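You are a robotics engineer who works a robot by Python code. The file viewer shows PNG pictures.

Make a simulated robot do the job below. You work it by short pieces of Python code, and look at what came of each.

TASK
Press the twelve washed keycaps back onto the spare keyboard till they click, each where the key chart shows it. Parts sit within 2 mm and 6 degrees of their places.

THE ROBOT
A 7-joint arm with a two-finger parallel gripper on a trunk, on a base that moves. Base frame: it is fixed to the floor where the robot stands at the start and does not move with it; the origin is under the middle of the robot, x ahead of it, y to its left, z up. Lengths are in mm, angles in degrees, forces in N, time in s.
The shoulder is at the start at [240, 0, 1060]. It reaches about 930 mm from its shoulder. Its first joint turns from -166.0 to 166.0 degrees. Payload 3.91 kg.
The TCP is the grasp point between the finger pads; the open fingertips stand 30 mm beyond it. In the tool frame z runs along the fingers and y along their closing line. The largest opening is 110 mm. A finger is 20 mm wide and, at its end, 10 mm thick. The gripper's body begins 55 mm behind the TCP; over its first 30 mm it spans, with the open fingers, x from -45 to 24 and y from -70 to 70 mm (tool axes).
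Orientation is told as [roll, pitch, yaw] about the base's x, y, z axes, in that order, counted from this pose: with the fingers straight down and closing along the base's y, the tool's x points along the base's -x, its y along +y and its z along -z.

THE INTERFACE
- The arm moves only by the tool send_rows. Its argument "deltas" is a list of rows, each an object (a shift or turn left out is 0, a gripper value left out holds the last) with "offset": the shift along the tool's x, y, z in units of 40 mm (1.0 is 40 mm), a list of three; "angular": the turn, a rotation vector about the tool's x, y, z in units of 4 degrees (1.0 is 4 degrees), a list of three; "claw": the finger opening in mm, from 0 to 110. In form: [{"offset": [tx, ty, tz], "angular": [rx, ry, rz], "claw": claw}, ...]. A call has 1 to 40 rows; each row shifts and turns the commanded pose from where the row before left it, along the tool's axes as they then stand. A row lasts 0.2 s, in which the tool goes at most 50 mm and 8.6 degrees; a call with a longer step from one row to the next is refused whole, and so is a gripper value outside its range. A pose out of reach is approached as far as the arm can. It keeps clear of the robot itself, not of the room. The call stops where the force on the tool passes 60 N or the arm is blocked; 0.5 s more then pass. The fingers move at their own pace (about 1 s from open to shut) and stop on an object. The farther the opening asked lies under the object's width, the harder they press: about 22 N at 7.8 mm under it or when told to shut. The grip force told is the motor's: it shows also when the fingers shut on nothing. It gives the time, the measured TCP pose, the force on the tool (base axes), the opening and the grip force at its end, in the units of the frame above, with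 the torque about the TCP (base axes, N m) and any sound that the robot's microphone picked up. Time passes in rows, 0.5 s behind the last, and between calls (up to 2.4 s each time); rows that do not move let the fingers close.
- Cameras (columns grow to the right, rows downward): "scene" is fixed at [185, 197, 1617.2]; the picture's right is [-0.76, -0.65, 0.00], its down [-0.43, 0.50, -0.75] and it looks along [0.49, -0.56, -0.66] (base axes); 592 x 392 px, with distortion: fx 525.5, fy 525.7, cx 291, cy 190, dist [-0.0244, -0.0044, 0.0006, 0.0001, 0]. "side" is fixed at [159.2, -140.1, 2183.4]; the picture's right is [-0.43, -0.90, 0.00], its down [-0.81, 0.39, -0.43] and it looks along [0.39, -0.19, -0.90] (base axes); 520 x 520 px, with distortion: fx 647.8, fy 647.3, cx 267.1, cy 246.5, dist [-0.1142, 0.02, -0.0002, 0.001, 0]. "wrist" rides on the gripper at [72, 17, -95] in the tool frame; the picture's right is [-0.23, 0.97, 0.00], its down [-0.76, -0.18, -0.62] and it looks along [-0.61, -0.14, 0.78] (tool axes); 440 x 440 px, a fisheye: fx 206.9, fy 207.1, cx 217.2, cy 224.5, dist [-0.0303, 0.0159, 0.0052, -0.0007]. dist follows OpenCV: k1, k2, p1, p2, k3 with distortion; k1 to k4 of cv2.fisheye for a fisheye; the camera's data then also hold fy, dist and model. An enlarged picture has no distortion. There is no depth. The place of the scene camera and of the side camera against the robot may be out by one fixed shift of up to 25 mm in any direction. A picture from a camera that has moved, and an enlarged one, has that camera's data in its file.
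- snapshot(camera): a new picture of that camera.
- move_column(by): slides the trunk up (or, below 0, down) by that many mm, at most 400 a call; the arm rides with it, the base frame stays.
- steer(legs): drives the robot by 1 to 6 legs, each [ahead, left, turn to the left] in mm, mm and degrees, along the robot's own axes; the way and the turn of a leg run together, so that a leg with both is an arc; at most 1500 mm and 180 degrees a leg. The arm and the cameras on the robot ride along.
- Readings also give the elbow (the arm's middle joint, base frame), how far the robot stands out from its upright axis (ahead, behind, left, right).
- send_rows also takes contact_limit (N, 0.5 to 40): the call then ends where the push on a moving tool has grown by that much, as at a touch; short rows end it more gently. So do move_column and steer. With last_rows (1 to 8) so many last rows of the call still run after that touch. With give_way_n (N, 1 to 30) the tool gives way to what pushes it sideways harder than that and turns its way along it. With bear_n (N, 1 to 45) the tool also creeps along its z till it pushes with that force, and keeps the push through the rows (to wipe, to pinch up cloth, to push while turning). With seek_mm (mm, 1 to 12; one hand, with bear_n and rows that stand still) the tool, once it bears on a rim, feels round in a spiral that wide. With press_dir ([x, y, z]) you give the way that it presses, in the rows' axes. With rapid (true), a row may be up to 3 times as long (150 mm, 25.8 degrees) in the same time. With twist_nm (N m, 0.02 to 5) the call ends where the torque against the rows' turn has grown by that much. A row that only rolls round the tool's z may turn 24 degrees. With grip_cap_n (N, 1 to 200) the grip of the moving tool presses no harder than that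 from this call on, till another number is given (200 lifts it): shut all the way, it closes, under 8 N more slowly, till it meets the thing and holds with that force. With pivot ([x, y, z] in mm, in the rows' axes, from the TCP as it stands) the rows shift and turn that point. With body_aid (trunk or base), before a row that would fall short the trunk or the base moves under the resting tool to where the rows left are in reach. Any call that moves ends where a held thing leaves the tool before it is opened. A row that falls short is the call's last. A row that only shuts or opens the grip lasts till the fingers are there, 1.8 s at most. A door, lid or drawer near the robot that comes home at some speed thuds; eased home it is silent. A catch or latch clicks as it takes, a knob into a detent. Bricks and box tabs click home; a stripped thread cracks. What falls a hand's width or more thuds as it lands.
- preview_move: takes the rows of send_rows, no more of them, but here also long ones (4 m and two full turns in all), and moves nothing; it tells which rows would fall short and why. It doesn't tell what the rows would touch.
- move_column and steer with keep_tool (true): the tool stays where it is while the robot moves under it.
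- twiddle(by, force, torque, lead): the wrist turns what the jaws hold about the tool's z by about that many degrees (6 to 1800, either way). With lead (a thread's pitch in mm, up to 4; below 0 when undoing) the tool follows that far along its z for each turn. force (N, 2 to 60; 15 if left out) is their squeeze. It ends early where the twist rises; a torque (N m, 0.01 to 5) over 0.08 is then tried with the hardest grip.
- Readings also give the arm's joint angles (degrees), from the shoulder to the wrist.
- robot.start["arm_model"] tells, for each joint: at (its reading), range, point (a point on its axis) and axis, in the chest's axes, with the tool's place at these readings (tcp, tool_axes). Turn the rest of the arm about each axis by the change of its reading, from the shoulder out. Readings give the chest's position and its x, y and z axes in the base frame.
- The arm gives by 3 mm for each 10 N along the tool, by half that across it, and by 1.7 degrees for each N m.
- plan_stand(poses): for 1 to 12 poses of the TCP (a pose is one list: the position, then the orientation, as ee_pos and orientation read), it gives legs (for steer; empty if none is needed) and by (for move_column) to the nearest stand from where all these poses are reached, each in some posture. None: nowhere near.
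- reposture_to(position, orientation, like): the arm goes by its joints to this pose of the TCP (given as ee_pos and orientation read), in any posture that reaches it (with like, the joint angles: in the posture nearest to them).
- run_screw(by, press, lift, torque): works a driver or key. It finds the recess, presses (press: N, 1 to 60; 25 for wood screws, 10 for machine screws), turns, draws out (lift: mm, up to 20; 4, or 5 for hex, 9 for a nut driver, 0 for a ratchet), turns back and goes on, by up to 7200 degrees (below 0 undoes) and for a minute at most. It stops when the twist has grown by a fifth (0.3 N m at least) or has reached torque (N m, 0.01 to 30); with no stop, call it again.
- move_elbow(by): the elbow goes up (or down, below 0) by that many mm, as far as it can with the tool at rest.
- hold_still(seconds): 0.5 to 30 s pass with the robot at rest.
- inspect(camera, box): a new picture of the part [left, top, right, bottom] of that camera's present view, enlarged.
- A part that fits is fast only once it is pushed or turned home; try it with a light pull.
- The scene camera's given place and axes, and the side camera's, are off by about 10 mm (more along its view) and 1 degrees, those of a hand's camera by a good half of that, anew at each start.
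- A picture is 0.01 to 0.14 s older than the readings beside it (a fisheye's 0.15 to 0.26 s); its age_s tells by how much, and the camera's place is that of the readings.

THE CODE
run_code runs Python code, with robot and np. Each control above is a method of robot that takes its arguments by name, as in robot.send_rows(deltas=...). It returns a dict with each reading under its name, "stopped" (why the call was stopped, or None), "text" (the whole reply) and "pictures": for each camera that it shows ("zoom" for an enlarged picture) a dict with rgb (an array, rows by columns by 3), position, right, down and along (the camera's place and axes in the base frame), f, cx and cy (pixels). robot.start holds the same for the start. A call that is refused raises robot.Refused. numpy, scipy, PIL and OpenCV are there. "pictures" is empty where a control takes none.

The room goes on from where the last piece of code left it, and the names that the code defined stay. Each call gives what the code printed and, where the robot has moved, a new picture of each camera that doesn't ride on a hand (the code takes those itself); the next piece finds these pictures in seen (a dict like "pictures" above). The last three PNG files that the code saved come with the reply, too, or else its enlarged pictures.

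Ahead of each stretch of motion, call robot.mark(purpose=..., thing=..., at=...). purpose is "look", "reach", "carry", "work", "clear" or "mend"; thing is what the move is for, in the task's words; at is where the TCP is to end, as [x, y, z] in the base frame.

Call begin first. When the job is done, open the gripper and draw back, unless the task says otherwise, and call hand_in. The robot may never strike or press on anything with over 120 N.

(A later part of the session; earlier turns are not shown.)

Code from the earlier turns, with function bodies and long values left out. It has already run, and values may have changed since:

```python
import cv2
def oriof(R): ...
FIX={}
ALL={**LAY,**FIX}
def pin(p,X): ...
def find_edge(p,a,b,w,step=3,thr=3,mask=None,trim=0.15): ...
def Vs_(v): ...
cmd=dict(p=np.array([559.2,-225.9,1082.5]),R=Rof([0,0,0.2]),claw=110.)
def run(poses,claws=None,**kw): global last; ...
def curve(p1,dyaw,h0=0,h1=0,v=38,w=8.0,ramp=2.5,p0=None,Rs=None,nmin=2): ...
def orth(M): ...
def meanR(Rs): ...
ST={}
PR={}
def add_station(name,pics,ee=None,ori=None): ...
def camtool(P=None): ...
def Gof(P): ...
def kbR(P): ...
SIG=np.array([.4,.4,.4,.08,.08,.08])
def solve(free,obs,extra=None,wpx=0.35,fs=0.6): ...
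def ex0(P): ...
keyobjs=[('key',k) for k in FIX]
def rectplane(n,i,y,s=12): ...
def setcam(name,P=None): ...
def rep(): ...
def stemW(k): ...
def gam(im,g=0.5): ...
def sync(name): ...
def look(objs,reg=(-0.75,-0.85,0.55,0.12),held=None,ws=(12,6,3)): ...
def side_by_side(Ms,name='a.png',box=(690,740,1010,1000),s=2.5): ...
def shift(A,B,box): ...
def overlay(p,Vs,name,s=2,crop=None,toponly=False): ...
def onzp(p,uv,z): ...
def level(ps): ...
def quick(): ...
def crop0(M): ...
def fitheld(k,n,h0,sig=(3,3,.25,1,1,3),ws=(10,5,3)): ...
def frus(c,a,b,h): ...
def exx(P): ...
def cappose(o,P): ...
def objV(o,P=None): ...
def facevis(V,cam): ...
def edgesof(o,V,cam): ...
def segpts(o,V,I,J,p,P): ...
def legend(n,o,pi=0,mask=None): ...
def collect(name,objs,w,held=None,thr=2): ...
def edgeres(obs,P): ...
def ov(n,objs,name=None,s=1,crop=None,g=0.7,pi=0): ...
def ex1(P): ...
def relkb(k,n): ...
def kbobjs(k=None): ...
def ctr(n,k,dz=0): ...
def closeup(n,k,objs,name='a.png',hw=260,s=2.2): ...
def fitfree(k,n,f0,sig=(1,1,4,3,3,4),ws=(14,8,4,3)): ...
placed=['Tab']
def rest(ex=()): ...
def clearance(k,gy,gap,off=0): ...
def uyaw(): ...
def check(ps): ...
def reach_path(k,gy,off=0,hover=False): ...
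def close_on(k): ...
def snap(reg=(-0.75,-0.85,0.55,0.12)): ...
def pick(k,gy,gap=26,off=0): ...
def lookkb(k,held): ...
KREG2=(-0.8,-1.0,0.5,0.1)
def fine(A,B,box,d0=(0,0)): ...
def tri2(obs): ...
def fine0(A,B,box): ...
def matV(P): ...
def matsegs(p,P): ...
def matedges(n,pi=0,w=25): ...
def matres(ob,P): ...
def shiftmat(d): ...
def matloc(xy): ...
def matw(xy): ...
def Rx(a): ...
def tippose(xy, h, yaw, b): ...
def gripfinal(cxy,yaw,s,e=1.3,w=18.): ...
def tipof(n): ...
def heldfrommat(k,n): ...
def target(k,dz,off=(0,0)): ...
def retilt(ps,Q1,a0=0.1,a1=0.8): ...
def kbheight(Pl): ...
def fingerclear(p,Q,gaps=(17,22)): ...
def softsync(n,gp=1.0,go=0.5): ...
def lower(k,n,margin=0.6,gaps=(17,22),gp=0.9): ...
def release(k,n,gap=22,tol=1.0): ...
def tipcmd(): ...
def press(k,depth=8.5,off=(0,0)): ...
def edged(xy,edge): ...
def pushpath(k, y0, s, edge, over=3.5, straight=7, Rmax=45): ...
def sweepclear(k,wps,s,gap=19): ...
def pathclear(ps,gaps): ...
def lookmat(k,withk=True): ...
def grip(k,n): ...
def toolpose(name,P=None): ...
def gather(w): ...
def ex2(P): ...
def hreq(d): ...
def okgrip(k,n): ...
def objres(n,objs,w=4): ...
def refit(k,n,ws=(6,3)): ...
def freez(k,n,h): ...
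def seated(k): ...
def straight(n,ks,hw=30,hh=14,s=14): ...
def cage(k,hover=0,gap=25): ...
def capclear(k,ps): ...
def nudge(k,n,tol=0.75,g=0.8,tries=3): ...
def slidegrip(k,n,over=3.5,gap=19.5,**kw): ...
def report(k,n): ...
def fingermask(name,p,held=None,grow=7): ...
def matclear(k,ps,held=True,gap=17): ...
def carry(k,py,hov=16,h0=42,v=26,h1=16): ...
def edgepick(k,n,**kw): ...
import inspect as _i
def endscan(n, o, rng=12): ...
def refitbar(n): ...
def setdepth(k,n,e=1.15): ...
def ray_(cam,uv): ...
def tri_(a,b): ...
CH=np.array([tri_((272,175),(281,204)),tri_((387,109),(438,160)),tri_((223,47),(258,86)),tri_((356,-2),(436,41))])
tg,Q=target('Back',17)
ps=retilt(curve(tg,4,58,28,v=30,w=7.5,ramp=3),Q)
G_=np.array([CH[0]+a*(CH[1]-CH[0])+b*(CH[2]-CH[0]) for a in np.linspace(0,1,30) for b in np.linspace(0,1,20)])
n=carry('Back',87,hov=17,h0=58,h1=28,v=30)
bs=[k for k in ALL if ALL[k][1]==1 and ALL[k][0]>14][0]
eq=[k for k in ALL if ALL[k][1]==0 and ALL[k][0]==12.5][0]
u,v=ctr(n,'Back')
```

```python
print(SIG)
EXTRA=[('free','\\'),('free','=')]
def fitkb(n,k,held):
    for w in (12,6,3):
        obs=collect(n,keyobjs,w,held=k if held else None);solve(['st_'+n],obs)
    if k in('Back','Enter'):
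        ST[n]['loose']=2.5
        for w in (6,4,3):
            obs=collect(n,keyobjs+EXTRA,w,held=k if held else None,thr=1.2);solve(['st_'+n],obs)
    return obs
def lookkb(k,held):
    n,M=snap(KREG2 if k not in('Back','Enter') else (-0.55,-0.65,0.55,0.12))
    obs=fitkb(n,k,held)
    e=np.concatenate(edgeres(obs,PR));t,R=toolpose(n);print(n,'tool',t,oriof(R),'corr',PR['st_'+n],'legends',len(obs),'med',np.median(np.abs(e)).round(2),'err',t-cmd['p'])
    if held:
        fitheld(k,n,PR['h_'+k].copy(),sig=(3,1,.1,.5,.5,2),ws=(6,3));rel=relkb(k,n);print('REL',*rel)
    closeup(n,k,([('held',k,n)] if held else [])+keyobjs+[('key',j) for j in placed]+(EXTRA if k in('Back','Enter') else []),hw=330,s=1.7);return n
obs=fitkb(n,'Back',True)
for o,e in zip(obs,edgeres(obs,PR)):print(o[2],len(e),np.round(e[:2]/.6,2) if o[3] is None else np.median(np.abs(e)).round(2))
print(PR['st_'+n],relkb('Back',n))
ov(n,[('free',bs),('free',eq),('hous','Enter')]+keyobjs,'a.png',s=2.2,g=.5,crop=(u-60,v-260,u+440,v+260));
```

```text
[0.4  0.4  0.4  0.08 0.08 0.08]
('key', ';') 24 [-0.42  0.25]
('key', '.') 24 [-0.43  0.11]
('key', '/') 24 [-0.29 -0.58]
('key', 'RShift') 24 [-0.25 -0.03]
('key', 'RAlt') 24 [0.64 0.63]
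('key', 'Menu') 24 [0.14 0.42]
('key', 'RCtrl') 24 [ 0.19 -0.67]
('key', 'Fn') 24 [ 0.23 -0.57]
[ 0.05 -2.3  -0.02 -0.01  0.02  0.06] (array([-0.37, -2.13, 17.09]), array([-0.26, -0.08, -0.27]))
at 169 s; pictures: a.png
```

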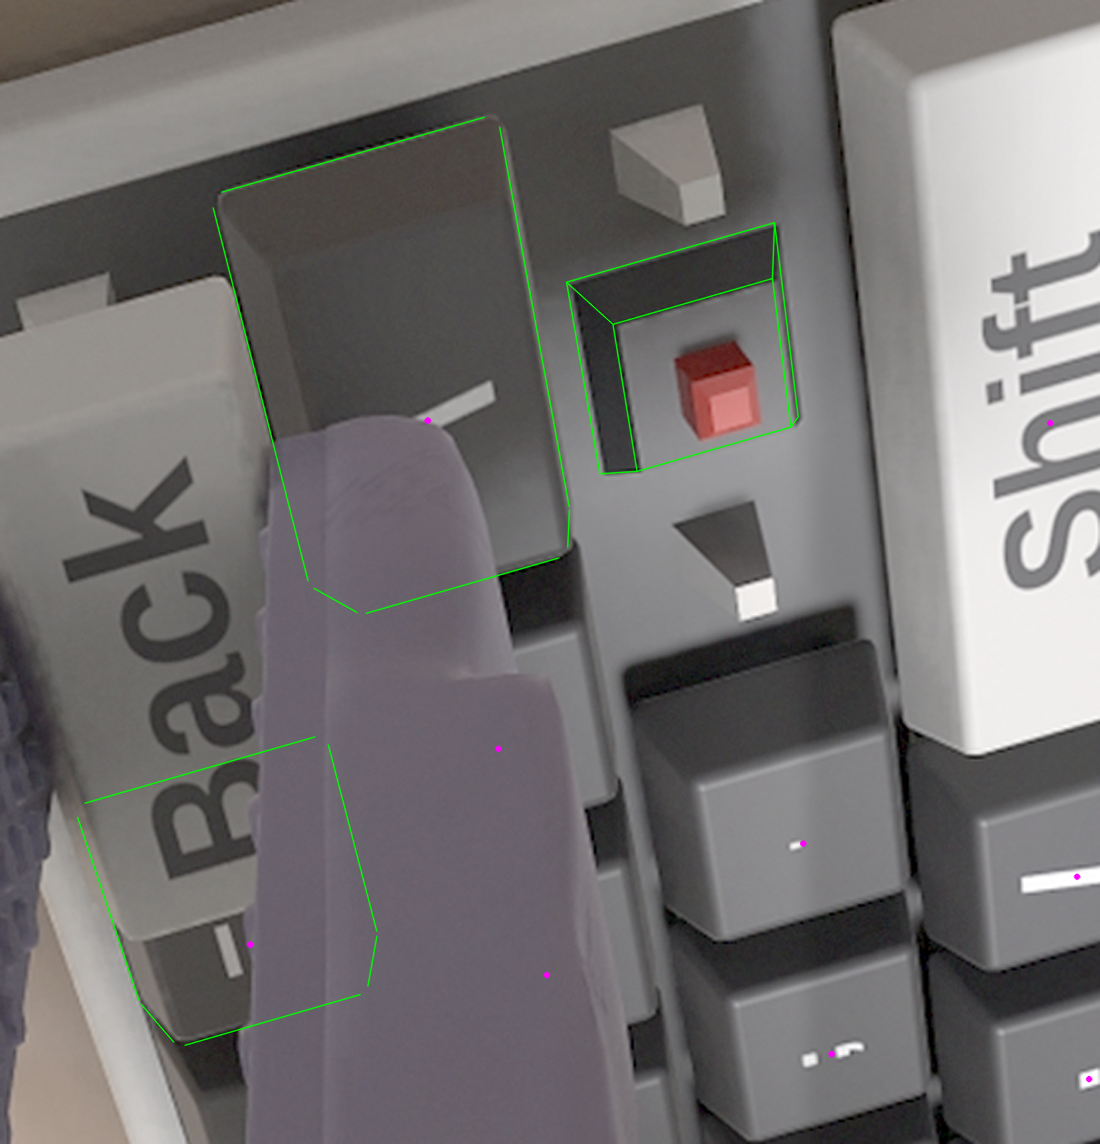

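```python
src=_i.getsource(collect).replace("if o[0]=='free':E=E[E.max(1)<4]","if o[0]=='free' and o[1] not in('\\\\',):E=E[E.max(1)<4]");exec(src)
EXTRA=[('free','\\'),('free','=')]
obs=fitkb(n,'Back',True)
for o,e in zip(obs,edgeres(obs,PR)):print(o[2],len(e),np.round(e[:2]/.6,2) if o[3] is None else np.round(e,1))
print(PR['st_'+n],relkb('Back',n))
```

```text
('key', ';') 24 [-0.48 -0.01]
('key', '.') 24 [-0.42 -0.02]
('key', '/') 24 [-0.32 -0.73]
('key', 'RShift') 24 [ 0.06 -0.36]
('key', 'RAlt') 24 [0.32 0.86]
('key', 'Menu') 24 [0.14 0.39]
('key', 'RCtrl') 24 [ 0.13 -0.71]
('key', 'Fn') 24 [ 0.79 -0.82]
('free', '\\') 47 [ 1.4  1.5  1.5  1.6 -1.9 -1.9 -1.9 -2.  -1.8 -1.9 -1.9 -1.9 -1.8 -1.8 -1.8 -1.9  1.5  1.6  1.6  1.7  1.7  1.8  2.   2.3  0.8  0.4  0.4  0.3  0.1  0.3  0.1
  0.1  0.2  0.1  0.2  0.1  0.1  0.1  0.   0.2  0.1  0.1  0.2 -1.2 -1.3 -1.2 -1.3]
[ 0.12 -2.19  0.08 -0.05  0.    0.13] (array([-0.3 , -2.04, 17.19]), array([-0.3 , -0.11, -0.2 ]))
at 169 s; pictures: none, as the robot has not moved
```

```python
n=lower('Back',n,gp=.85)
```

```text
release height 7.38780882423208
{'stopped': None, 'time_s': 170.1, 'ee_pos': [699.6, -635.8, 879.3], 'orientation': [11.0, -0.1, 87.9], 'wrist_force': [0.1, -1.1, -0.1], 'finger_gap': 16.8, 'grip_force': 21.6, 'joint angles': [-15.0, 100.7, 97.1, 94.9, 69.2, 85.0, 14.9]}
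   >> mean force: [-0.15, 0.05, -0.01]
   >> joints allow a turn about the tool's z of: [160.0, -200.0]
   cmd [ 699.62 -639.02  878.38] [10.68 -0.03 87.64] read-cmd [-0.02  3.22  0.92]
s86 tool [ 700.45 -639.04  878.69] [10.94 -0.05 88.05] corr [-0.01 -2.86 -0.86 -0.1  -0.    0.17] legends 9 med 0.24 err [ 0.83 -0.02  0.31]
held Back [ -0.82   1.79 -21.79 -10.7    0.05 -90.66] 44 0.19
REL [0.73 0.   7.73] [0.   0.25 0.34]
at 170 s; pictures: scene, side, a.png
```

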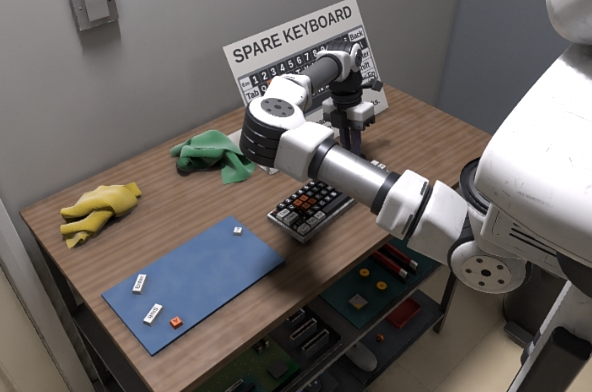

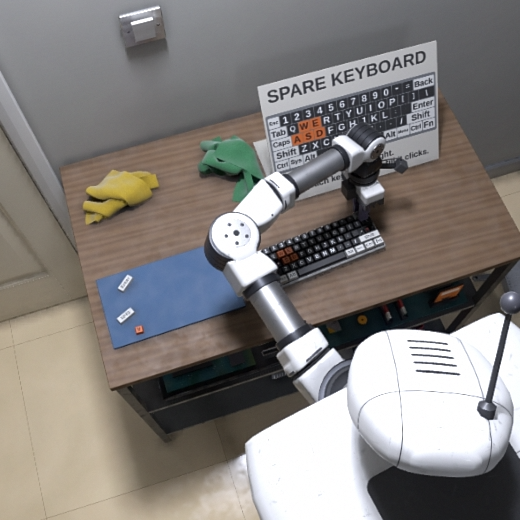

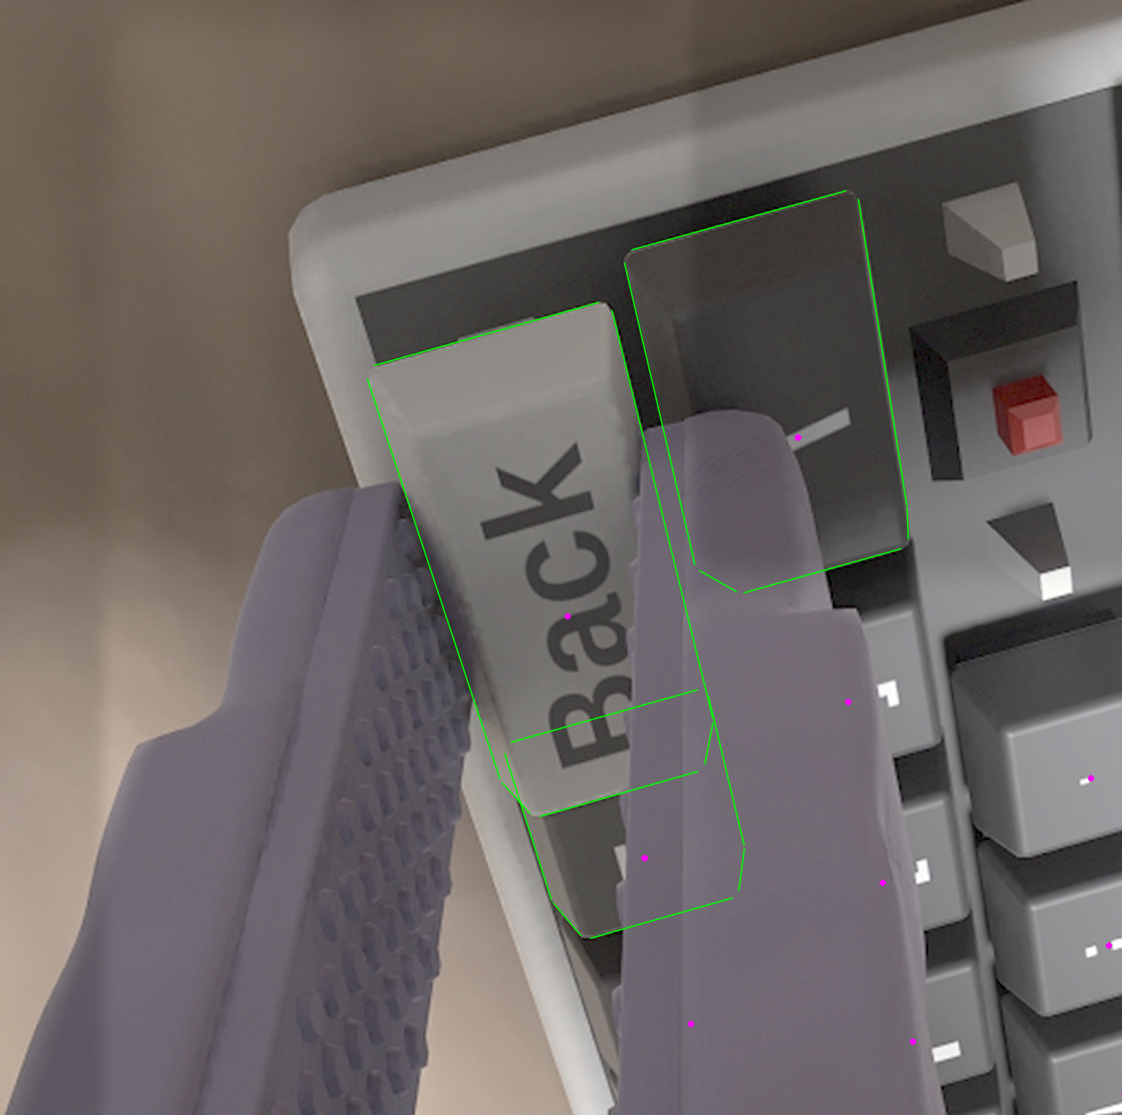

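```python
n=nudge('Back',n,tol=.55,g=.7)
n=release('Back',n,tol=.65);print(seated('Back'))
```

```text
{'stopped': None, 'time_s': 170.8, 'ee_pos': [699.6, -635.8, 879.4], 'orientation': [11.0, -0.1, 87.9], 'wrist_force': [0.5, 0.5, -0.1], 'finger_gap': 16.8, 'grip_force': 22.4, 'joint angles': [-15.0, 100.7, 97.1, 94.9, 69.2, 85.0, 14.9]}
   >> mean force: [-0.05, 0.5, -0.14]
   >> joints allow a turn about the tool's z of: [160.0, -200.0]
   cmd [ 699.11 -639.    878.38] [10.68 -0.03 87.64] read-cmd [0.49 3.2  1.02]
s87 tool [ 700.35 -639.04  878.88] [10.95 -0.06 88.05] corr [-0.11 -2.87 -0.77 -0.09  0.    0.17] legends 9 med 0.25 err [ 0.73 -0.02  0.5 ]
held Back [ -0.83   1.79 -21.79 -10.72   0.06 -90.64] 44 0.22
REL [ 0.62 -0.    7.92] [-0.    0.24  0.36]
{'stopped': None, 'time_s': 171.5, 'ee_pos': [698.3, -637.2, 878.0], 'orientation': [11.0, -0.1, 87.9], 'wrist_force': [-0.1, -0.5, -0.1], 'finger_gap': 16.8, 'grip_force': 21.9, 'joint angles': [-15.1, 100.7, 97.1, 95.2, 69.2, 84.9, 14.7]}
   >> mean force: [0.41, 0.0, -0.26]
   >> joints allow a turn about the tool's z of: [160.0, -200.0]
   cmd [ 699.19 -639.    878.38] [10.68 -0.03 87.64] read-cmd [-0.89  1.8  -0.38]
s88 tool [ 698.88 -638.88  878.72] [10.97 -0.09 88.03] corr [ 0.18 -1.83 -0.01 -0.04  0.01  0.15] legends 9 med 0.27 err [-0.74  0.14  0.34]
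held Back [ -0.83   1.78 -21.79 -10.73   0.08 -90.58] 44 0.19
REL [-0.86  0.09  7.76] [0.01 0.24 0.4 ]
{'stopped': None, 'time_s': 172.2, 'ee_pos': [698.2, -637.8, 878.2], 'orientation': [11.0, -0.1, 87.9], 'wrist_force': [1.0, -0.4, -0.2], 'finger_gap': 16.8, 'grip_force': 22.0, 'joint angles': [-14.9, 100.7, 97.1, 95.0, 69.2, 85.0, 14.8]}
   >> mean force: [-0.05, -0.31, -0.27]
   >> joints allow a turn about the tool's z of: [160.0, -200.0]
   cmd [ 700.22 -639.12  878.38] [10.68 -0.03 87.64] read-cmd [-2.02  1.32 -0.18]
s89 tool [ 699.57 -639.65  878.85] [10.94 -0.07 88.03] corr [ 1.05 -2.33  0.06 -0.09 -0.    0.17] legends 8 med 0.29 err [-0.06 -0.63  0.47]
held Back [ -0.78   1.8  -21.79 -10.74   0.14 -90.57] 45 0.18
REL [-0.14 -0.6   7.89] [-0.07  0.21  0.4 ]
{'stopped': None, 'time_s': 173.2, 'ee_pos': [698.3, -637.8, 878.2], 'orientation': [11.0, -0.1, 87.9], 'wrist_force': [-0.2, 0.8, 0.4], 'finger_gap': 21.8, 'grip_force': 0.1, 'joint angles': [-14.9, 100.7, 97.1, 95.0, 69.2, 85.0, 14.8]}
   >> mean force: [0.36, 0.16, 0.16]
   >> joints allow a turn about the tool's z of: [160.0, -200.0]
   cmd [ 699.62 -639.02  878.38] [10.68 -0.03 87.64] read-cmd [-1.32  1.22 -0.18]
s90 tool [ 699.57 -639.63  878.82] [10.93 -0.06 88.05] corr [ 0.95 -2.35  0.02 -0.09 -0.02  0.18] legends 9 med 0.27 err [-0.05 -0.6   0.44]
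free Back [ 0.   -0.    1.07 -0.01 -0.05  0.31] 8 0.07
True
at 173 s; pictures: scene, side, a.png
```

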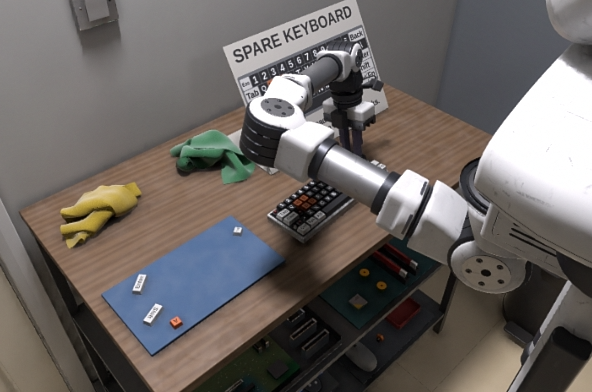

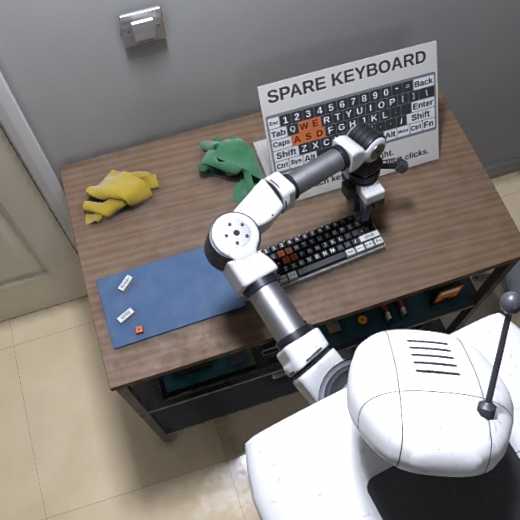

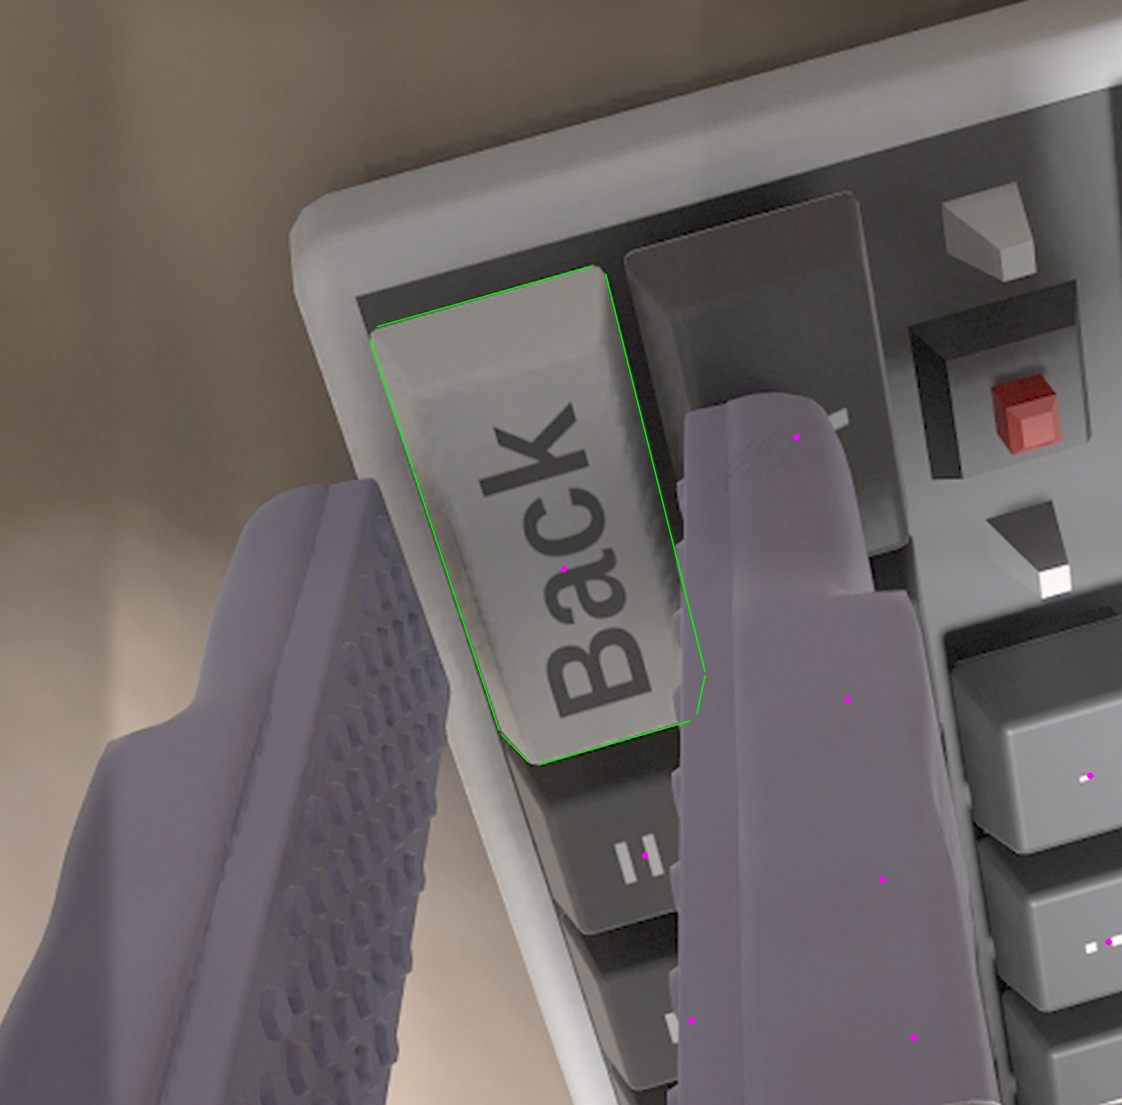

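```python
assert seated('Back'); softsync(n,.5,.3); n=press('Back',depth=8)
import shutil;shutil.copy('a.png','p.png') if False else None
closeup(n,'Back',keyobjs,name='b.png',hw=330,s=1.2)
assert 'Back' in placed
cmd['p']=cmd['p']+[0,2,0]
n=cage('Enter')
```

```text
{'stopped': None, 'time_s': 175.7, 'ee_pos': [692.7, -637.2, 880.8], 'orientation': [-0.1, -0.2, 87.0], 'wrist_force': [-0.2, 2.7, 17.1], 'finger_gap': 0.0, 'grip_force': 17.3, 'joint angles': [-16.3, 104.3, 98.0, 103.5, 77.8, 79.3, 8.2]}
   >> joints allow a turn about the tool's z of: [160.0, -180.0]
   >> heard: snap
   cmd [ 693.71 -639.6   872.61] [ 0.    0.   87.06] read-cmd [-1.01  2.4   8.19]
s91 tool [ 693.59 -639.75  880.53] [-0.21 -0.16 87.13] corr [ 0.82 -1.94 -0.19 -0.07 -0.05  0.14] legends 11 med 0.24 err [-0.13 -0.15  7.92]
tip rel [-0.01 -0.07 -0.08]
PLACED ['Tab', 'E', 'W', 'Caps', 'D', 'S', 'Space', 'Back']
keyboard clearance 8.509553991205683 27
{'stopped': None, 'time_s': 181.2, 'ee_pos': [783.2, -83.9, 864.8], 'orientation': [11.0, 0.0, 124.2], 'wrist_force': [-0.7, -0.4, 0.0], 'finger_gap': 25.2, 'grip_force': 0.1, 'joint angles': [-66.1, 98.6, 100.2, 76.3, 71.7, 90.4, 47.8]}
   >> mean force: [0.25, 0.12, -0.16]
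   >> joints allow a turn about the tool's z of: [120.0, -240.0]
   cmd [784.07 -83.93 863.66] [ 11.    0.  124.3] read-cmd [-0.87  0.03  1.14]
s92 tool [783.87 -82.59 865.14] [ 10.96  -0.04 124.12] corr [ 0.55  0.81  0.07  0.02 -0.02 -0.06] n 174 0.49 mat 29 0.42 err [-0.2   1.34  1.48]
   tip on mat [51.76 88.34] h 7.68
refit Enter [779.31 -87.18  34.3 ] -> [779.33 -87.19  34.15] 93 0.42 legend
   cap in tool [ -1.28   0.83 -29.08 -10.96   0.04 -89.97]
at 181 s; pictures: scene, side, b.png, a.png
```

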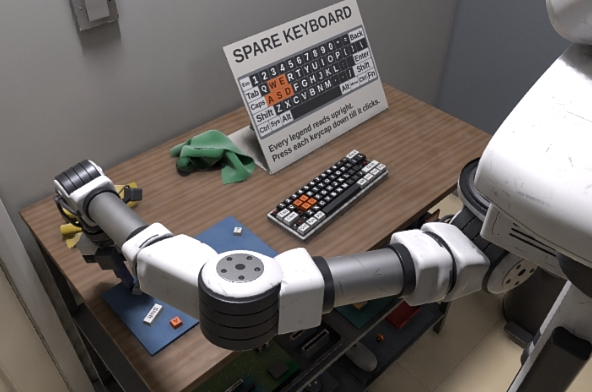

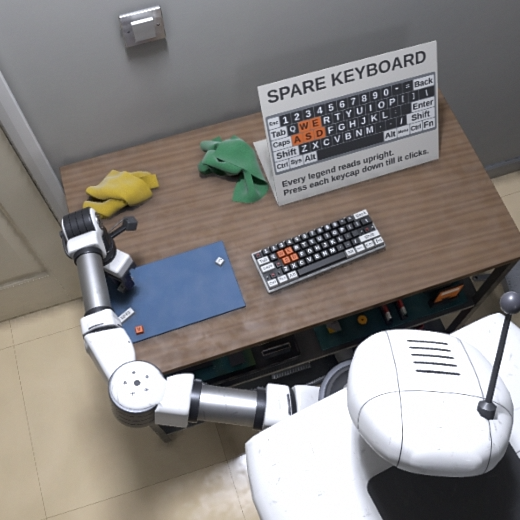

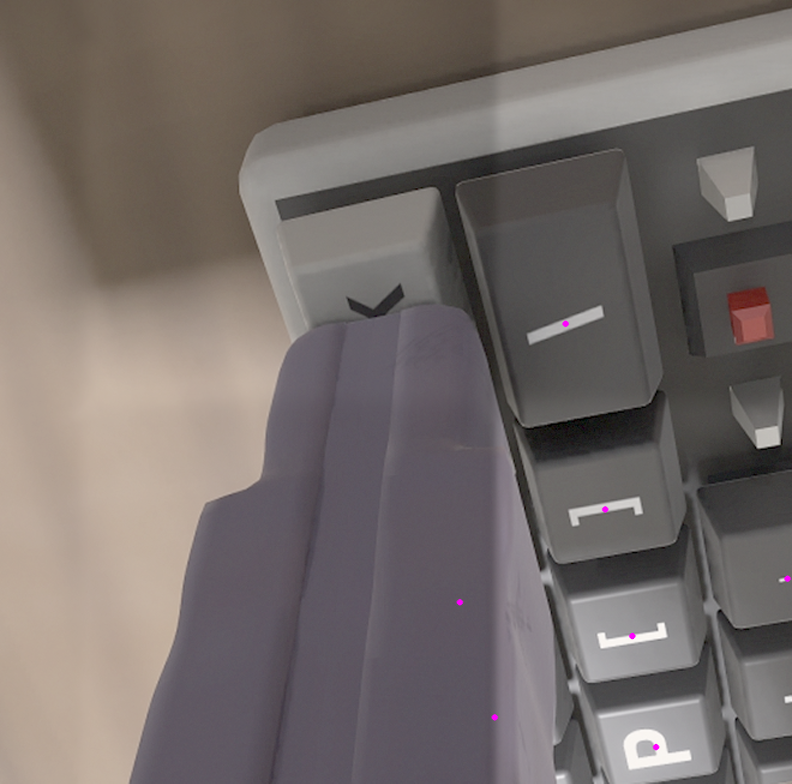

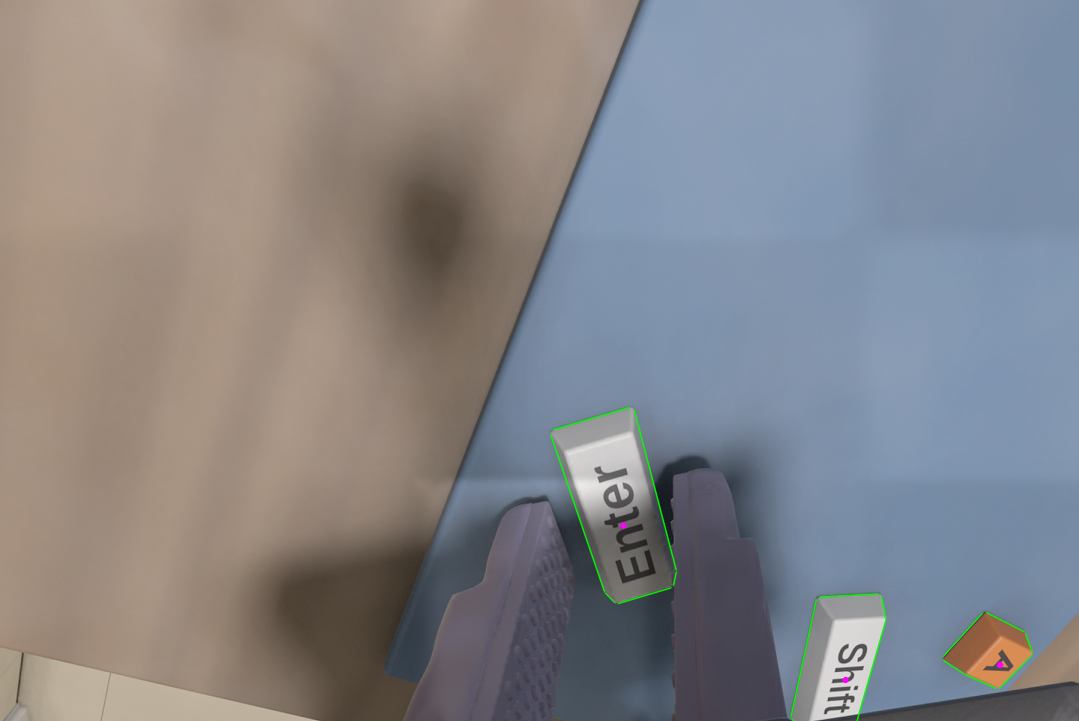

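```python
nG=edgepick('Enter',n,Rmax=25)
```

```text
{'stopped': None, 'time_s': 183.9, 'ee_pos': [812.6, -84.7, 858.0], 'orientation': [11.4, 0.2, 83.7], 'wrist_force': [0.2, 0.2, 0.7], 'finger_gap': 19.1, 'grip_force': 0.0, 'joint angles': [-59.0, 97.5, 101.0, 70.0, 78.5, 93.6, 87.0]}
   >> mean force: [-0.63, 0.28, -0.03]
   >> joints allow a turn about the tool's z of: [80.0, -270.0]
   cmd [813.03 -84.99 857.86] [11.   0.  83.3] read-cmd [-0.43  0.29  0.14]
s93 tool [814.05 -84.96 858.36] [11.23  0.06 83.64] corr [ 1.16  0.4  -0.32  0.05 -0.07 -0.05] n 49 0.77 mat 30 1.21 err [1.02 0.03 0.49]
   tip on mat [80.49 93.17] h 0.93
refit Enter [807.89 -82.79  -6.7 ] -> [807.44 -81.78  -6.4 ] 37 0.18 NO legend
   edge distance: tip 4.51 cap 5.57 e 0.76 cap in tool [  2.46   2.58 -22.55 -11.23  -0.06 -90.03]
{'stopped': None, 'time_s': 185.0, 'ee_pos': [812.5, -84.8, 857.9], 'orientation': [11.3, 0.1, 83.2], 'wrist_force': [0.4, 0.3, -0.7], 'finger_gap': 16.7, 'grip_force': 22.2, 'joint angles': [-59.0, 97.5, 101.0, 70.1, 78.6, 93.5, 87.4]}
   >> mean force: [0.02, 0.27, 0.24]
   >> joints allow a turn about the tool's z of: [80.0, -270.0]
   cmd [813.03 -84.99 857.86] [11.   0.  83.3] read-cmd [-0.53  0.19  0.04]
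held Enter [  2.49   1.53 -22.35 -10.7   -0.   -90.58] 41 0.11
at 185 s; pictures: scene, side, b.png, c.png
```

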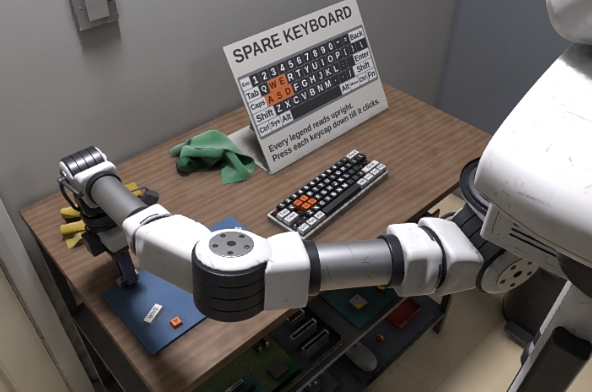

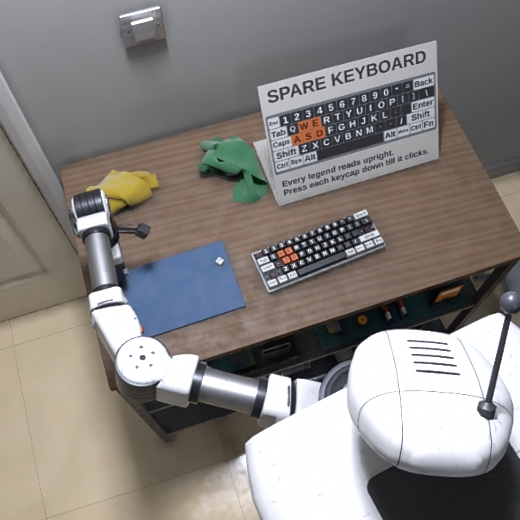

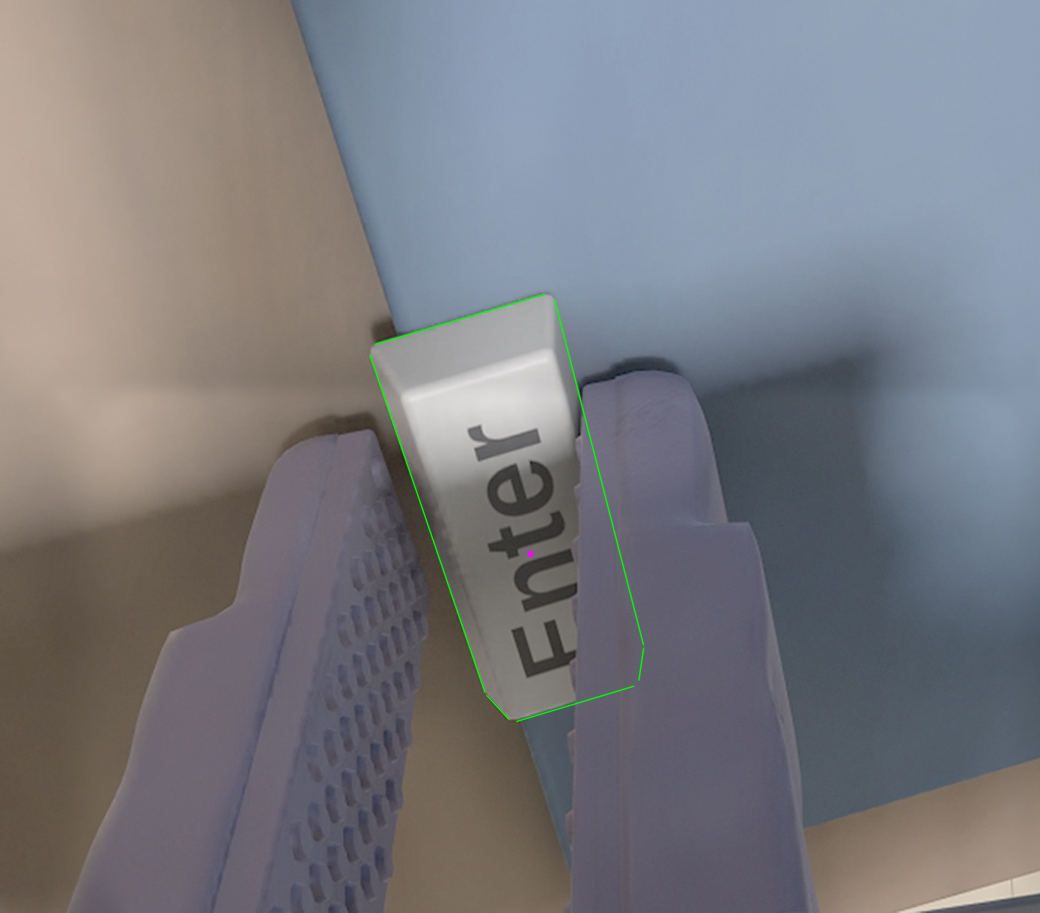

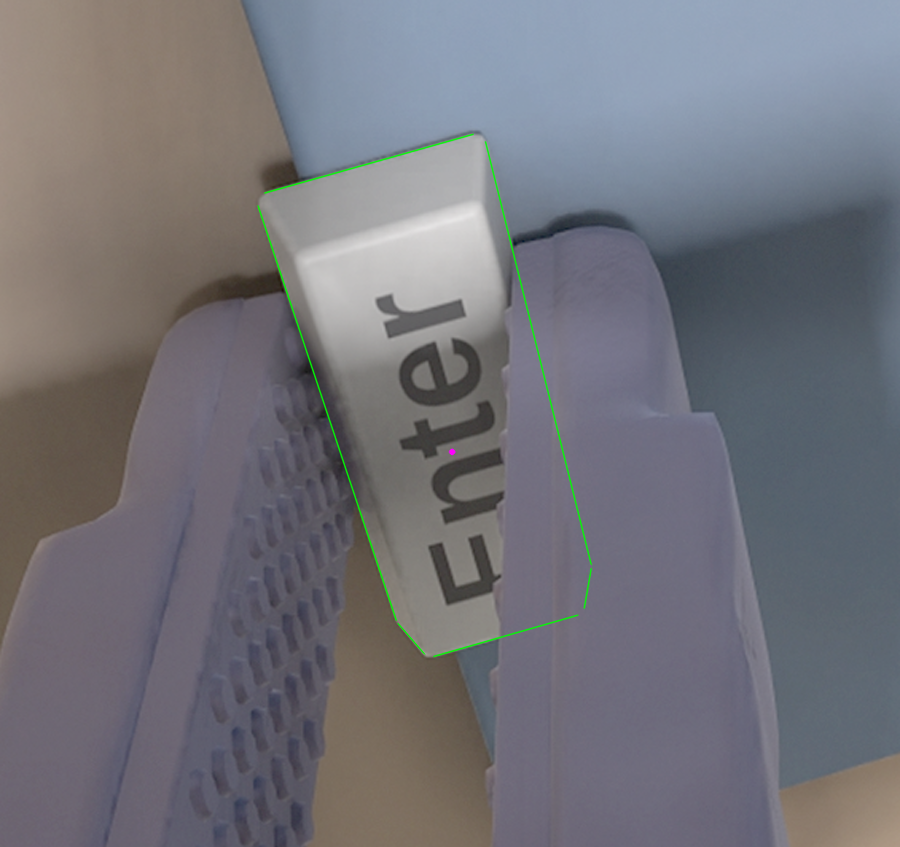

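```python
cmd['p']=cmd['p']+[0,-1.8,0]
n=carry('Enter',87,hov=19,h0=62,h1=30,v=30)
```

```text
clearances (np.float64(7.055367713351285), np.float64(9.598764293577586), np.float64(41.86719241357171)) 26
{'stopped': None, 'time_s': 190.3, 'ee_pos': [661.2, -637.4, 889.0], 'orientation': [10.8, 0.2, 87.8], 'wrist_force': [0.5, 0.8, -0.1], 'finger_gap': 16.7, 'grip_force': 21.9, 'joint angles': [-16.4, 104.1, 97.1, 102.4, 66.8, 81.8, 9.9]}
   >> mean force: [0.19, 0.37, -0.28]
   >> joints allow a turn about the tool's z of: [160.0, -190.0]
   cmd [ 661.04 -637.94  890.58] [10.7   0.   87.64] read-cmd [ 0.16  0.54 -1.58]
s95 tool [ 661.8  -637.47  889.03] [10.64  0.18 87.96] corr [ 0.36 -0.26  0.14 -0.   -0.08  0.15] legends 2 med 0.18 err [ 0.75  0.47 -1.55]
held Enter [  2.39   1.55 -22.34 -10.74  -0.09 -90.68] 43 0.21
REL [ 0.71  0.32 17.45] [-0.09 -0.09  0.23]
slip in hand [-0.09  0.02  0.01 -0.04 -0.09 -0.09]
at 190 s; pictures: scene, side, a.png
```

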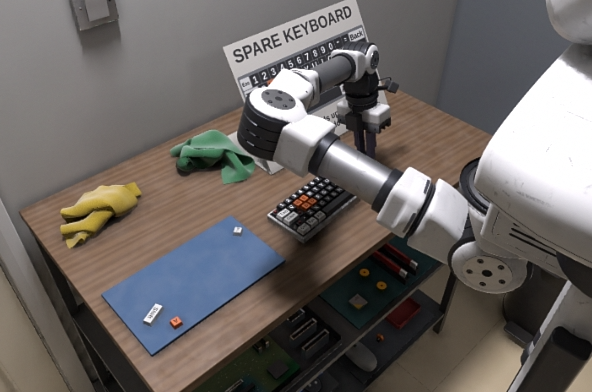

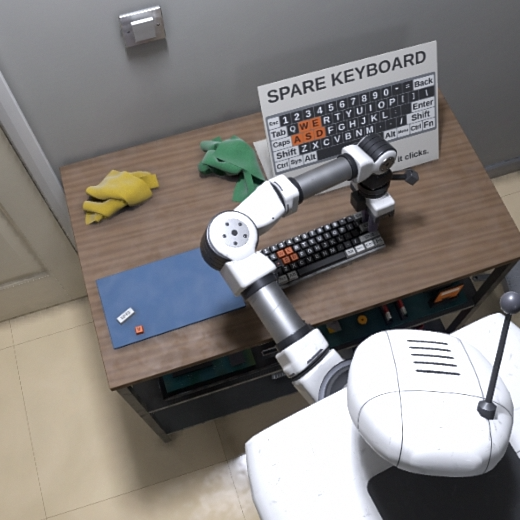

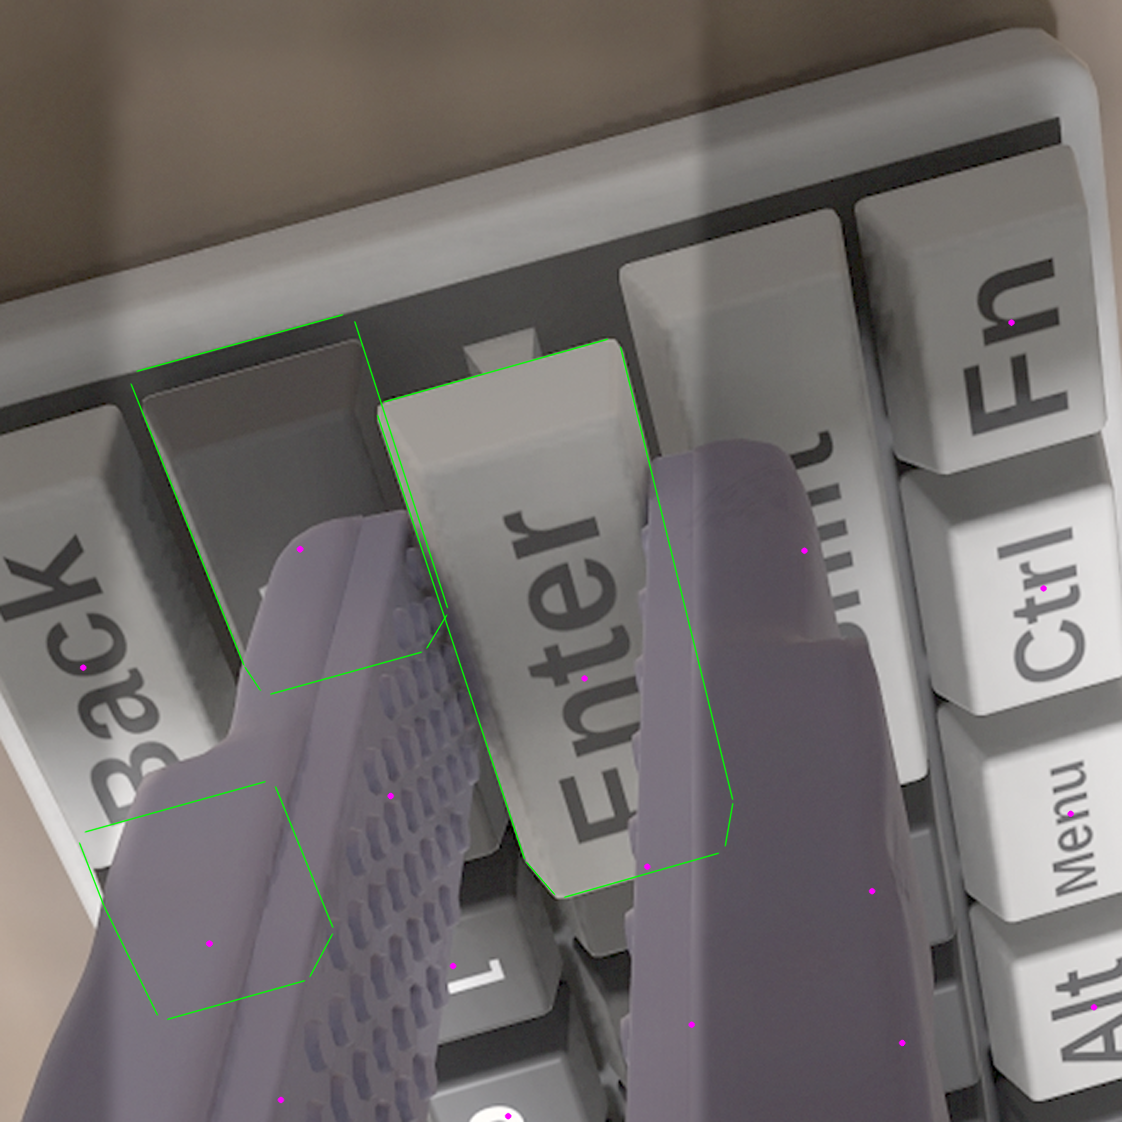

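```python
FULL=('\\','RShift','Fn','Back')
def collect(name,objs,w,held=None,thr=2):
    setcam(name);out=[]
    for pi,p in enumerate(ST[name]['pics']):
        m0=fingermask(name,p,grow=2);m1=fingermask(name,p,None if held is None else objV(('held',held,name)),grow=9)
        H,Wd=m0.shape
        for o in objs:
            V=objV(o);mk=m0 if o[0]=='held' else m1
            if ((V-p['position'])@p['R'][:,2]).min()<10:continue
            q=pin(p,V)
            if q[:,0].max()<0 or q[:,1].max()<0 or q[:,0].min()>Wd or q[:,1].min()>H:continue
            if o[0] not in('stem','hous') and not(o[0]=='free' and o[1] in FIX):
                L=legend(name,o,pi,mk)
                if L is not None:out.append((name,pi,o,None,None,L[0]))
            if o[0]=='key':continue
            E=np.array(edgesof(o,V,p['position']))
            if o[0]=='free':
                yl=(V-V.mean(0))@kbR(PR)[:,1]
                E=E[(E.max(1)<4)|((o[1] in FULL)&(yl[E].max(1)<0))]
            if not len(E):continue
            A,B=segpts(o,V,E[:,0],E[:,1],p,PR);I,J,Q=[],[],[]
            for (i,j),a,b in zip(E,A,B):
                e=find_edge(p,a,b,min(w,2.5) if o[0]=='stem' else w,mask=mk,thr=thr,step=6)
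                I+=[i]*len(e);J+=[j]*len(e);Q+=list(e)
            if len(I):out.append((name,pi,o,np.array(I),np.array(J),np.array(Q)))
    return out
for j in('RShift','Fn','RCtrl',"'",']'):PR['f_'+j]=np.zeros(6)
PR['f_Back']=np.array([0,0,0,0,0,.3])
EXTRA=[('free',j) for j in('\\','RShift','Fn','Back',"'")]
OFFR=np.array([.5,-2.2,-.2,-.05,0,.1])
def fitkb(n,k,held):
    if k in('Back','Enter'):
        ST[n]['loose']=50;PR['st_'+n]=OFFR.copy();ex=lambda P:(P['st_'+n]-OFFR)/SIG/1.5
        for w in (12,6,4,3):
            obs=collect(n,keyobjs+EXTRA,w,held=k if held else None,thr=1.2);solve(['st_'+n],obs,ex)
    else:
        for w in (12,6,3):
            obs=collect(n,keyobjs,w,held=k if held else None);solve(['st_'+n],obs)
    return obs
obs=fitkb(n,'Enter',True)
for o,e in zip(obs,edgeres(obs,PR)):print(o[2],len(e),np.round(e[:2]/.6,2) if o[3] is None else np.round(e,1))
print(PR['st_'+n],relkb('Enter',n))
closeup(n,'Enter',[('held','Enter',n)]+keyobjs+EXTRA,hw=400,s=1.4);
```

```text
('key', 'RAlt') 24 [1.16 0.76]
('key', 'Menu') 24 [0.78 0.22]
('key', 'RCtrl') 24 [ 0.46 -1.14]
('key', 'Fn') 24 [ 1.01 -0.82]
('free', '\\') 18 [ 0.2  0.   0.   0.2 -0.1  0.1  0.2 -0.   0.1  0.1 -0.   0.2  0.   0.   0.1  0.  -0.1  0.2]
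('free', 'RShift') 18 [ 0.  -0.   0.  -0.1 -0.   0.1 -0.1 -0.1  0.  -0.1 -0.1 -0.1 -0.2 -0.2 -0.2 -0.2 -0.2 -0.2]
('free', 'Fn') 53 [ 0.1  0.1  0.1  0.1  0.1  0.1  0.   0.1  0.  -0.   0.1 -0.   0.   0.6  0.6  0.6  0.5  0.6  0.4  0.4  0.4  0.4  0.3  0.5  0.3  0.5  0.3  0.5  0.3  0.4  0.2
  0.2  0.1  0.1  0.2  0.1  0.1  0.2  0.1  0.   0.1  0.1  0.   0.2  0.1  0.   0.1  0.1 -0.   0.3  0.2 -0.4 -0.6]
('free', 'Back') 42 [ 0.5  0.5  0.5  0.3  0.4  0.3  0.2  0.2  0.1  0.1 -0.  -0.1 -0.2 -0.3 -0.3 -0.3 -0.5 -0.4 -0.2 -0.5 -3.  -0.6 -0.4  0.1  0.1  0.2  0.2  0.1 -0.  -0.1 -0.2
 -0.2 -0.3 -0.2 -0.3 -0.4 -0.5 -0.4 -0.2  0.1  0.2  0.3]
[ 0.31 -2.44  0.49 -0.01 -0.    0.18] (array([ 0.75, -1.87, 17.8 ]), array([-0.1 , -0.02,  0.26]))
at 190 s; pictures: a.png
```

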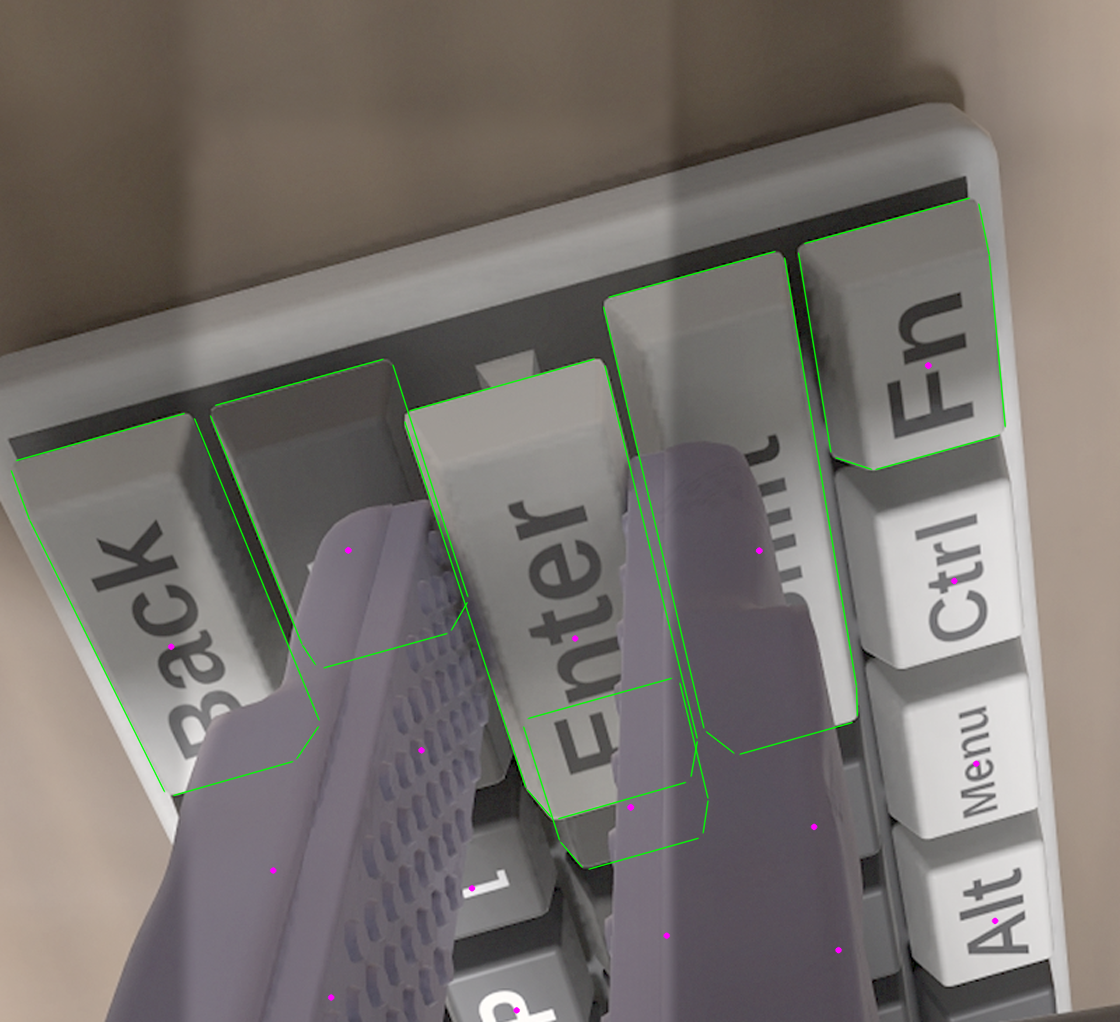

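```python
n=lower('Enter',n,margin=.4,gaps=(17,21),gp=.75)
```

```text
release height 12.749203308587278
{'stopped': None, 'time_s': 191.7, 'ee_pos': [661.2, -636.7, 883.8], 'orientation': [10.6, 0.1, 87.8], 'wrist_force': [-0.2, 0.2, 0.8], 'finger_gap': 16.7, 'grip_force': 22.1, 'joint angles': [-16.6, 103.8, 97.5, 102.6, 67.3, 81.5, 10.0]}
   >> mean force: [0.1, 0.17, 0.03]
   >> joints allow a turn about the tool's z of: [160.0, -190.0]
   cmd [ 661.09 -637.81  884.31] [10.74  0.09 87.73] read-cmd [ 0.11  1.11 -0.51]
s96 tool [ 661.8  -637.9   884.25] [10.6   0.11 87.94] corr [ 0.27 -1.37  0.26 -0.02 -0.    0.13] legends 7 med 0.27 err [ 0.71 -0.09 -0.06]
held Enter [  2.39   1.56 -22.33 -10.77  -0.17 -90.65] 43 0.19
REL [ 0.75 -0.08 12.68] [ 0.07 -0.17  0.23]
at 192 s; pictures: scene, side, a.png
```

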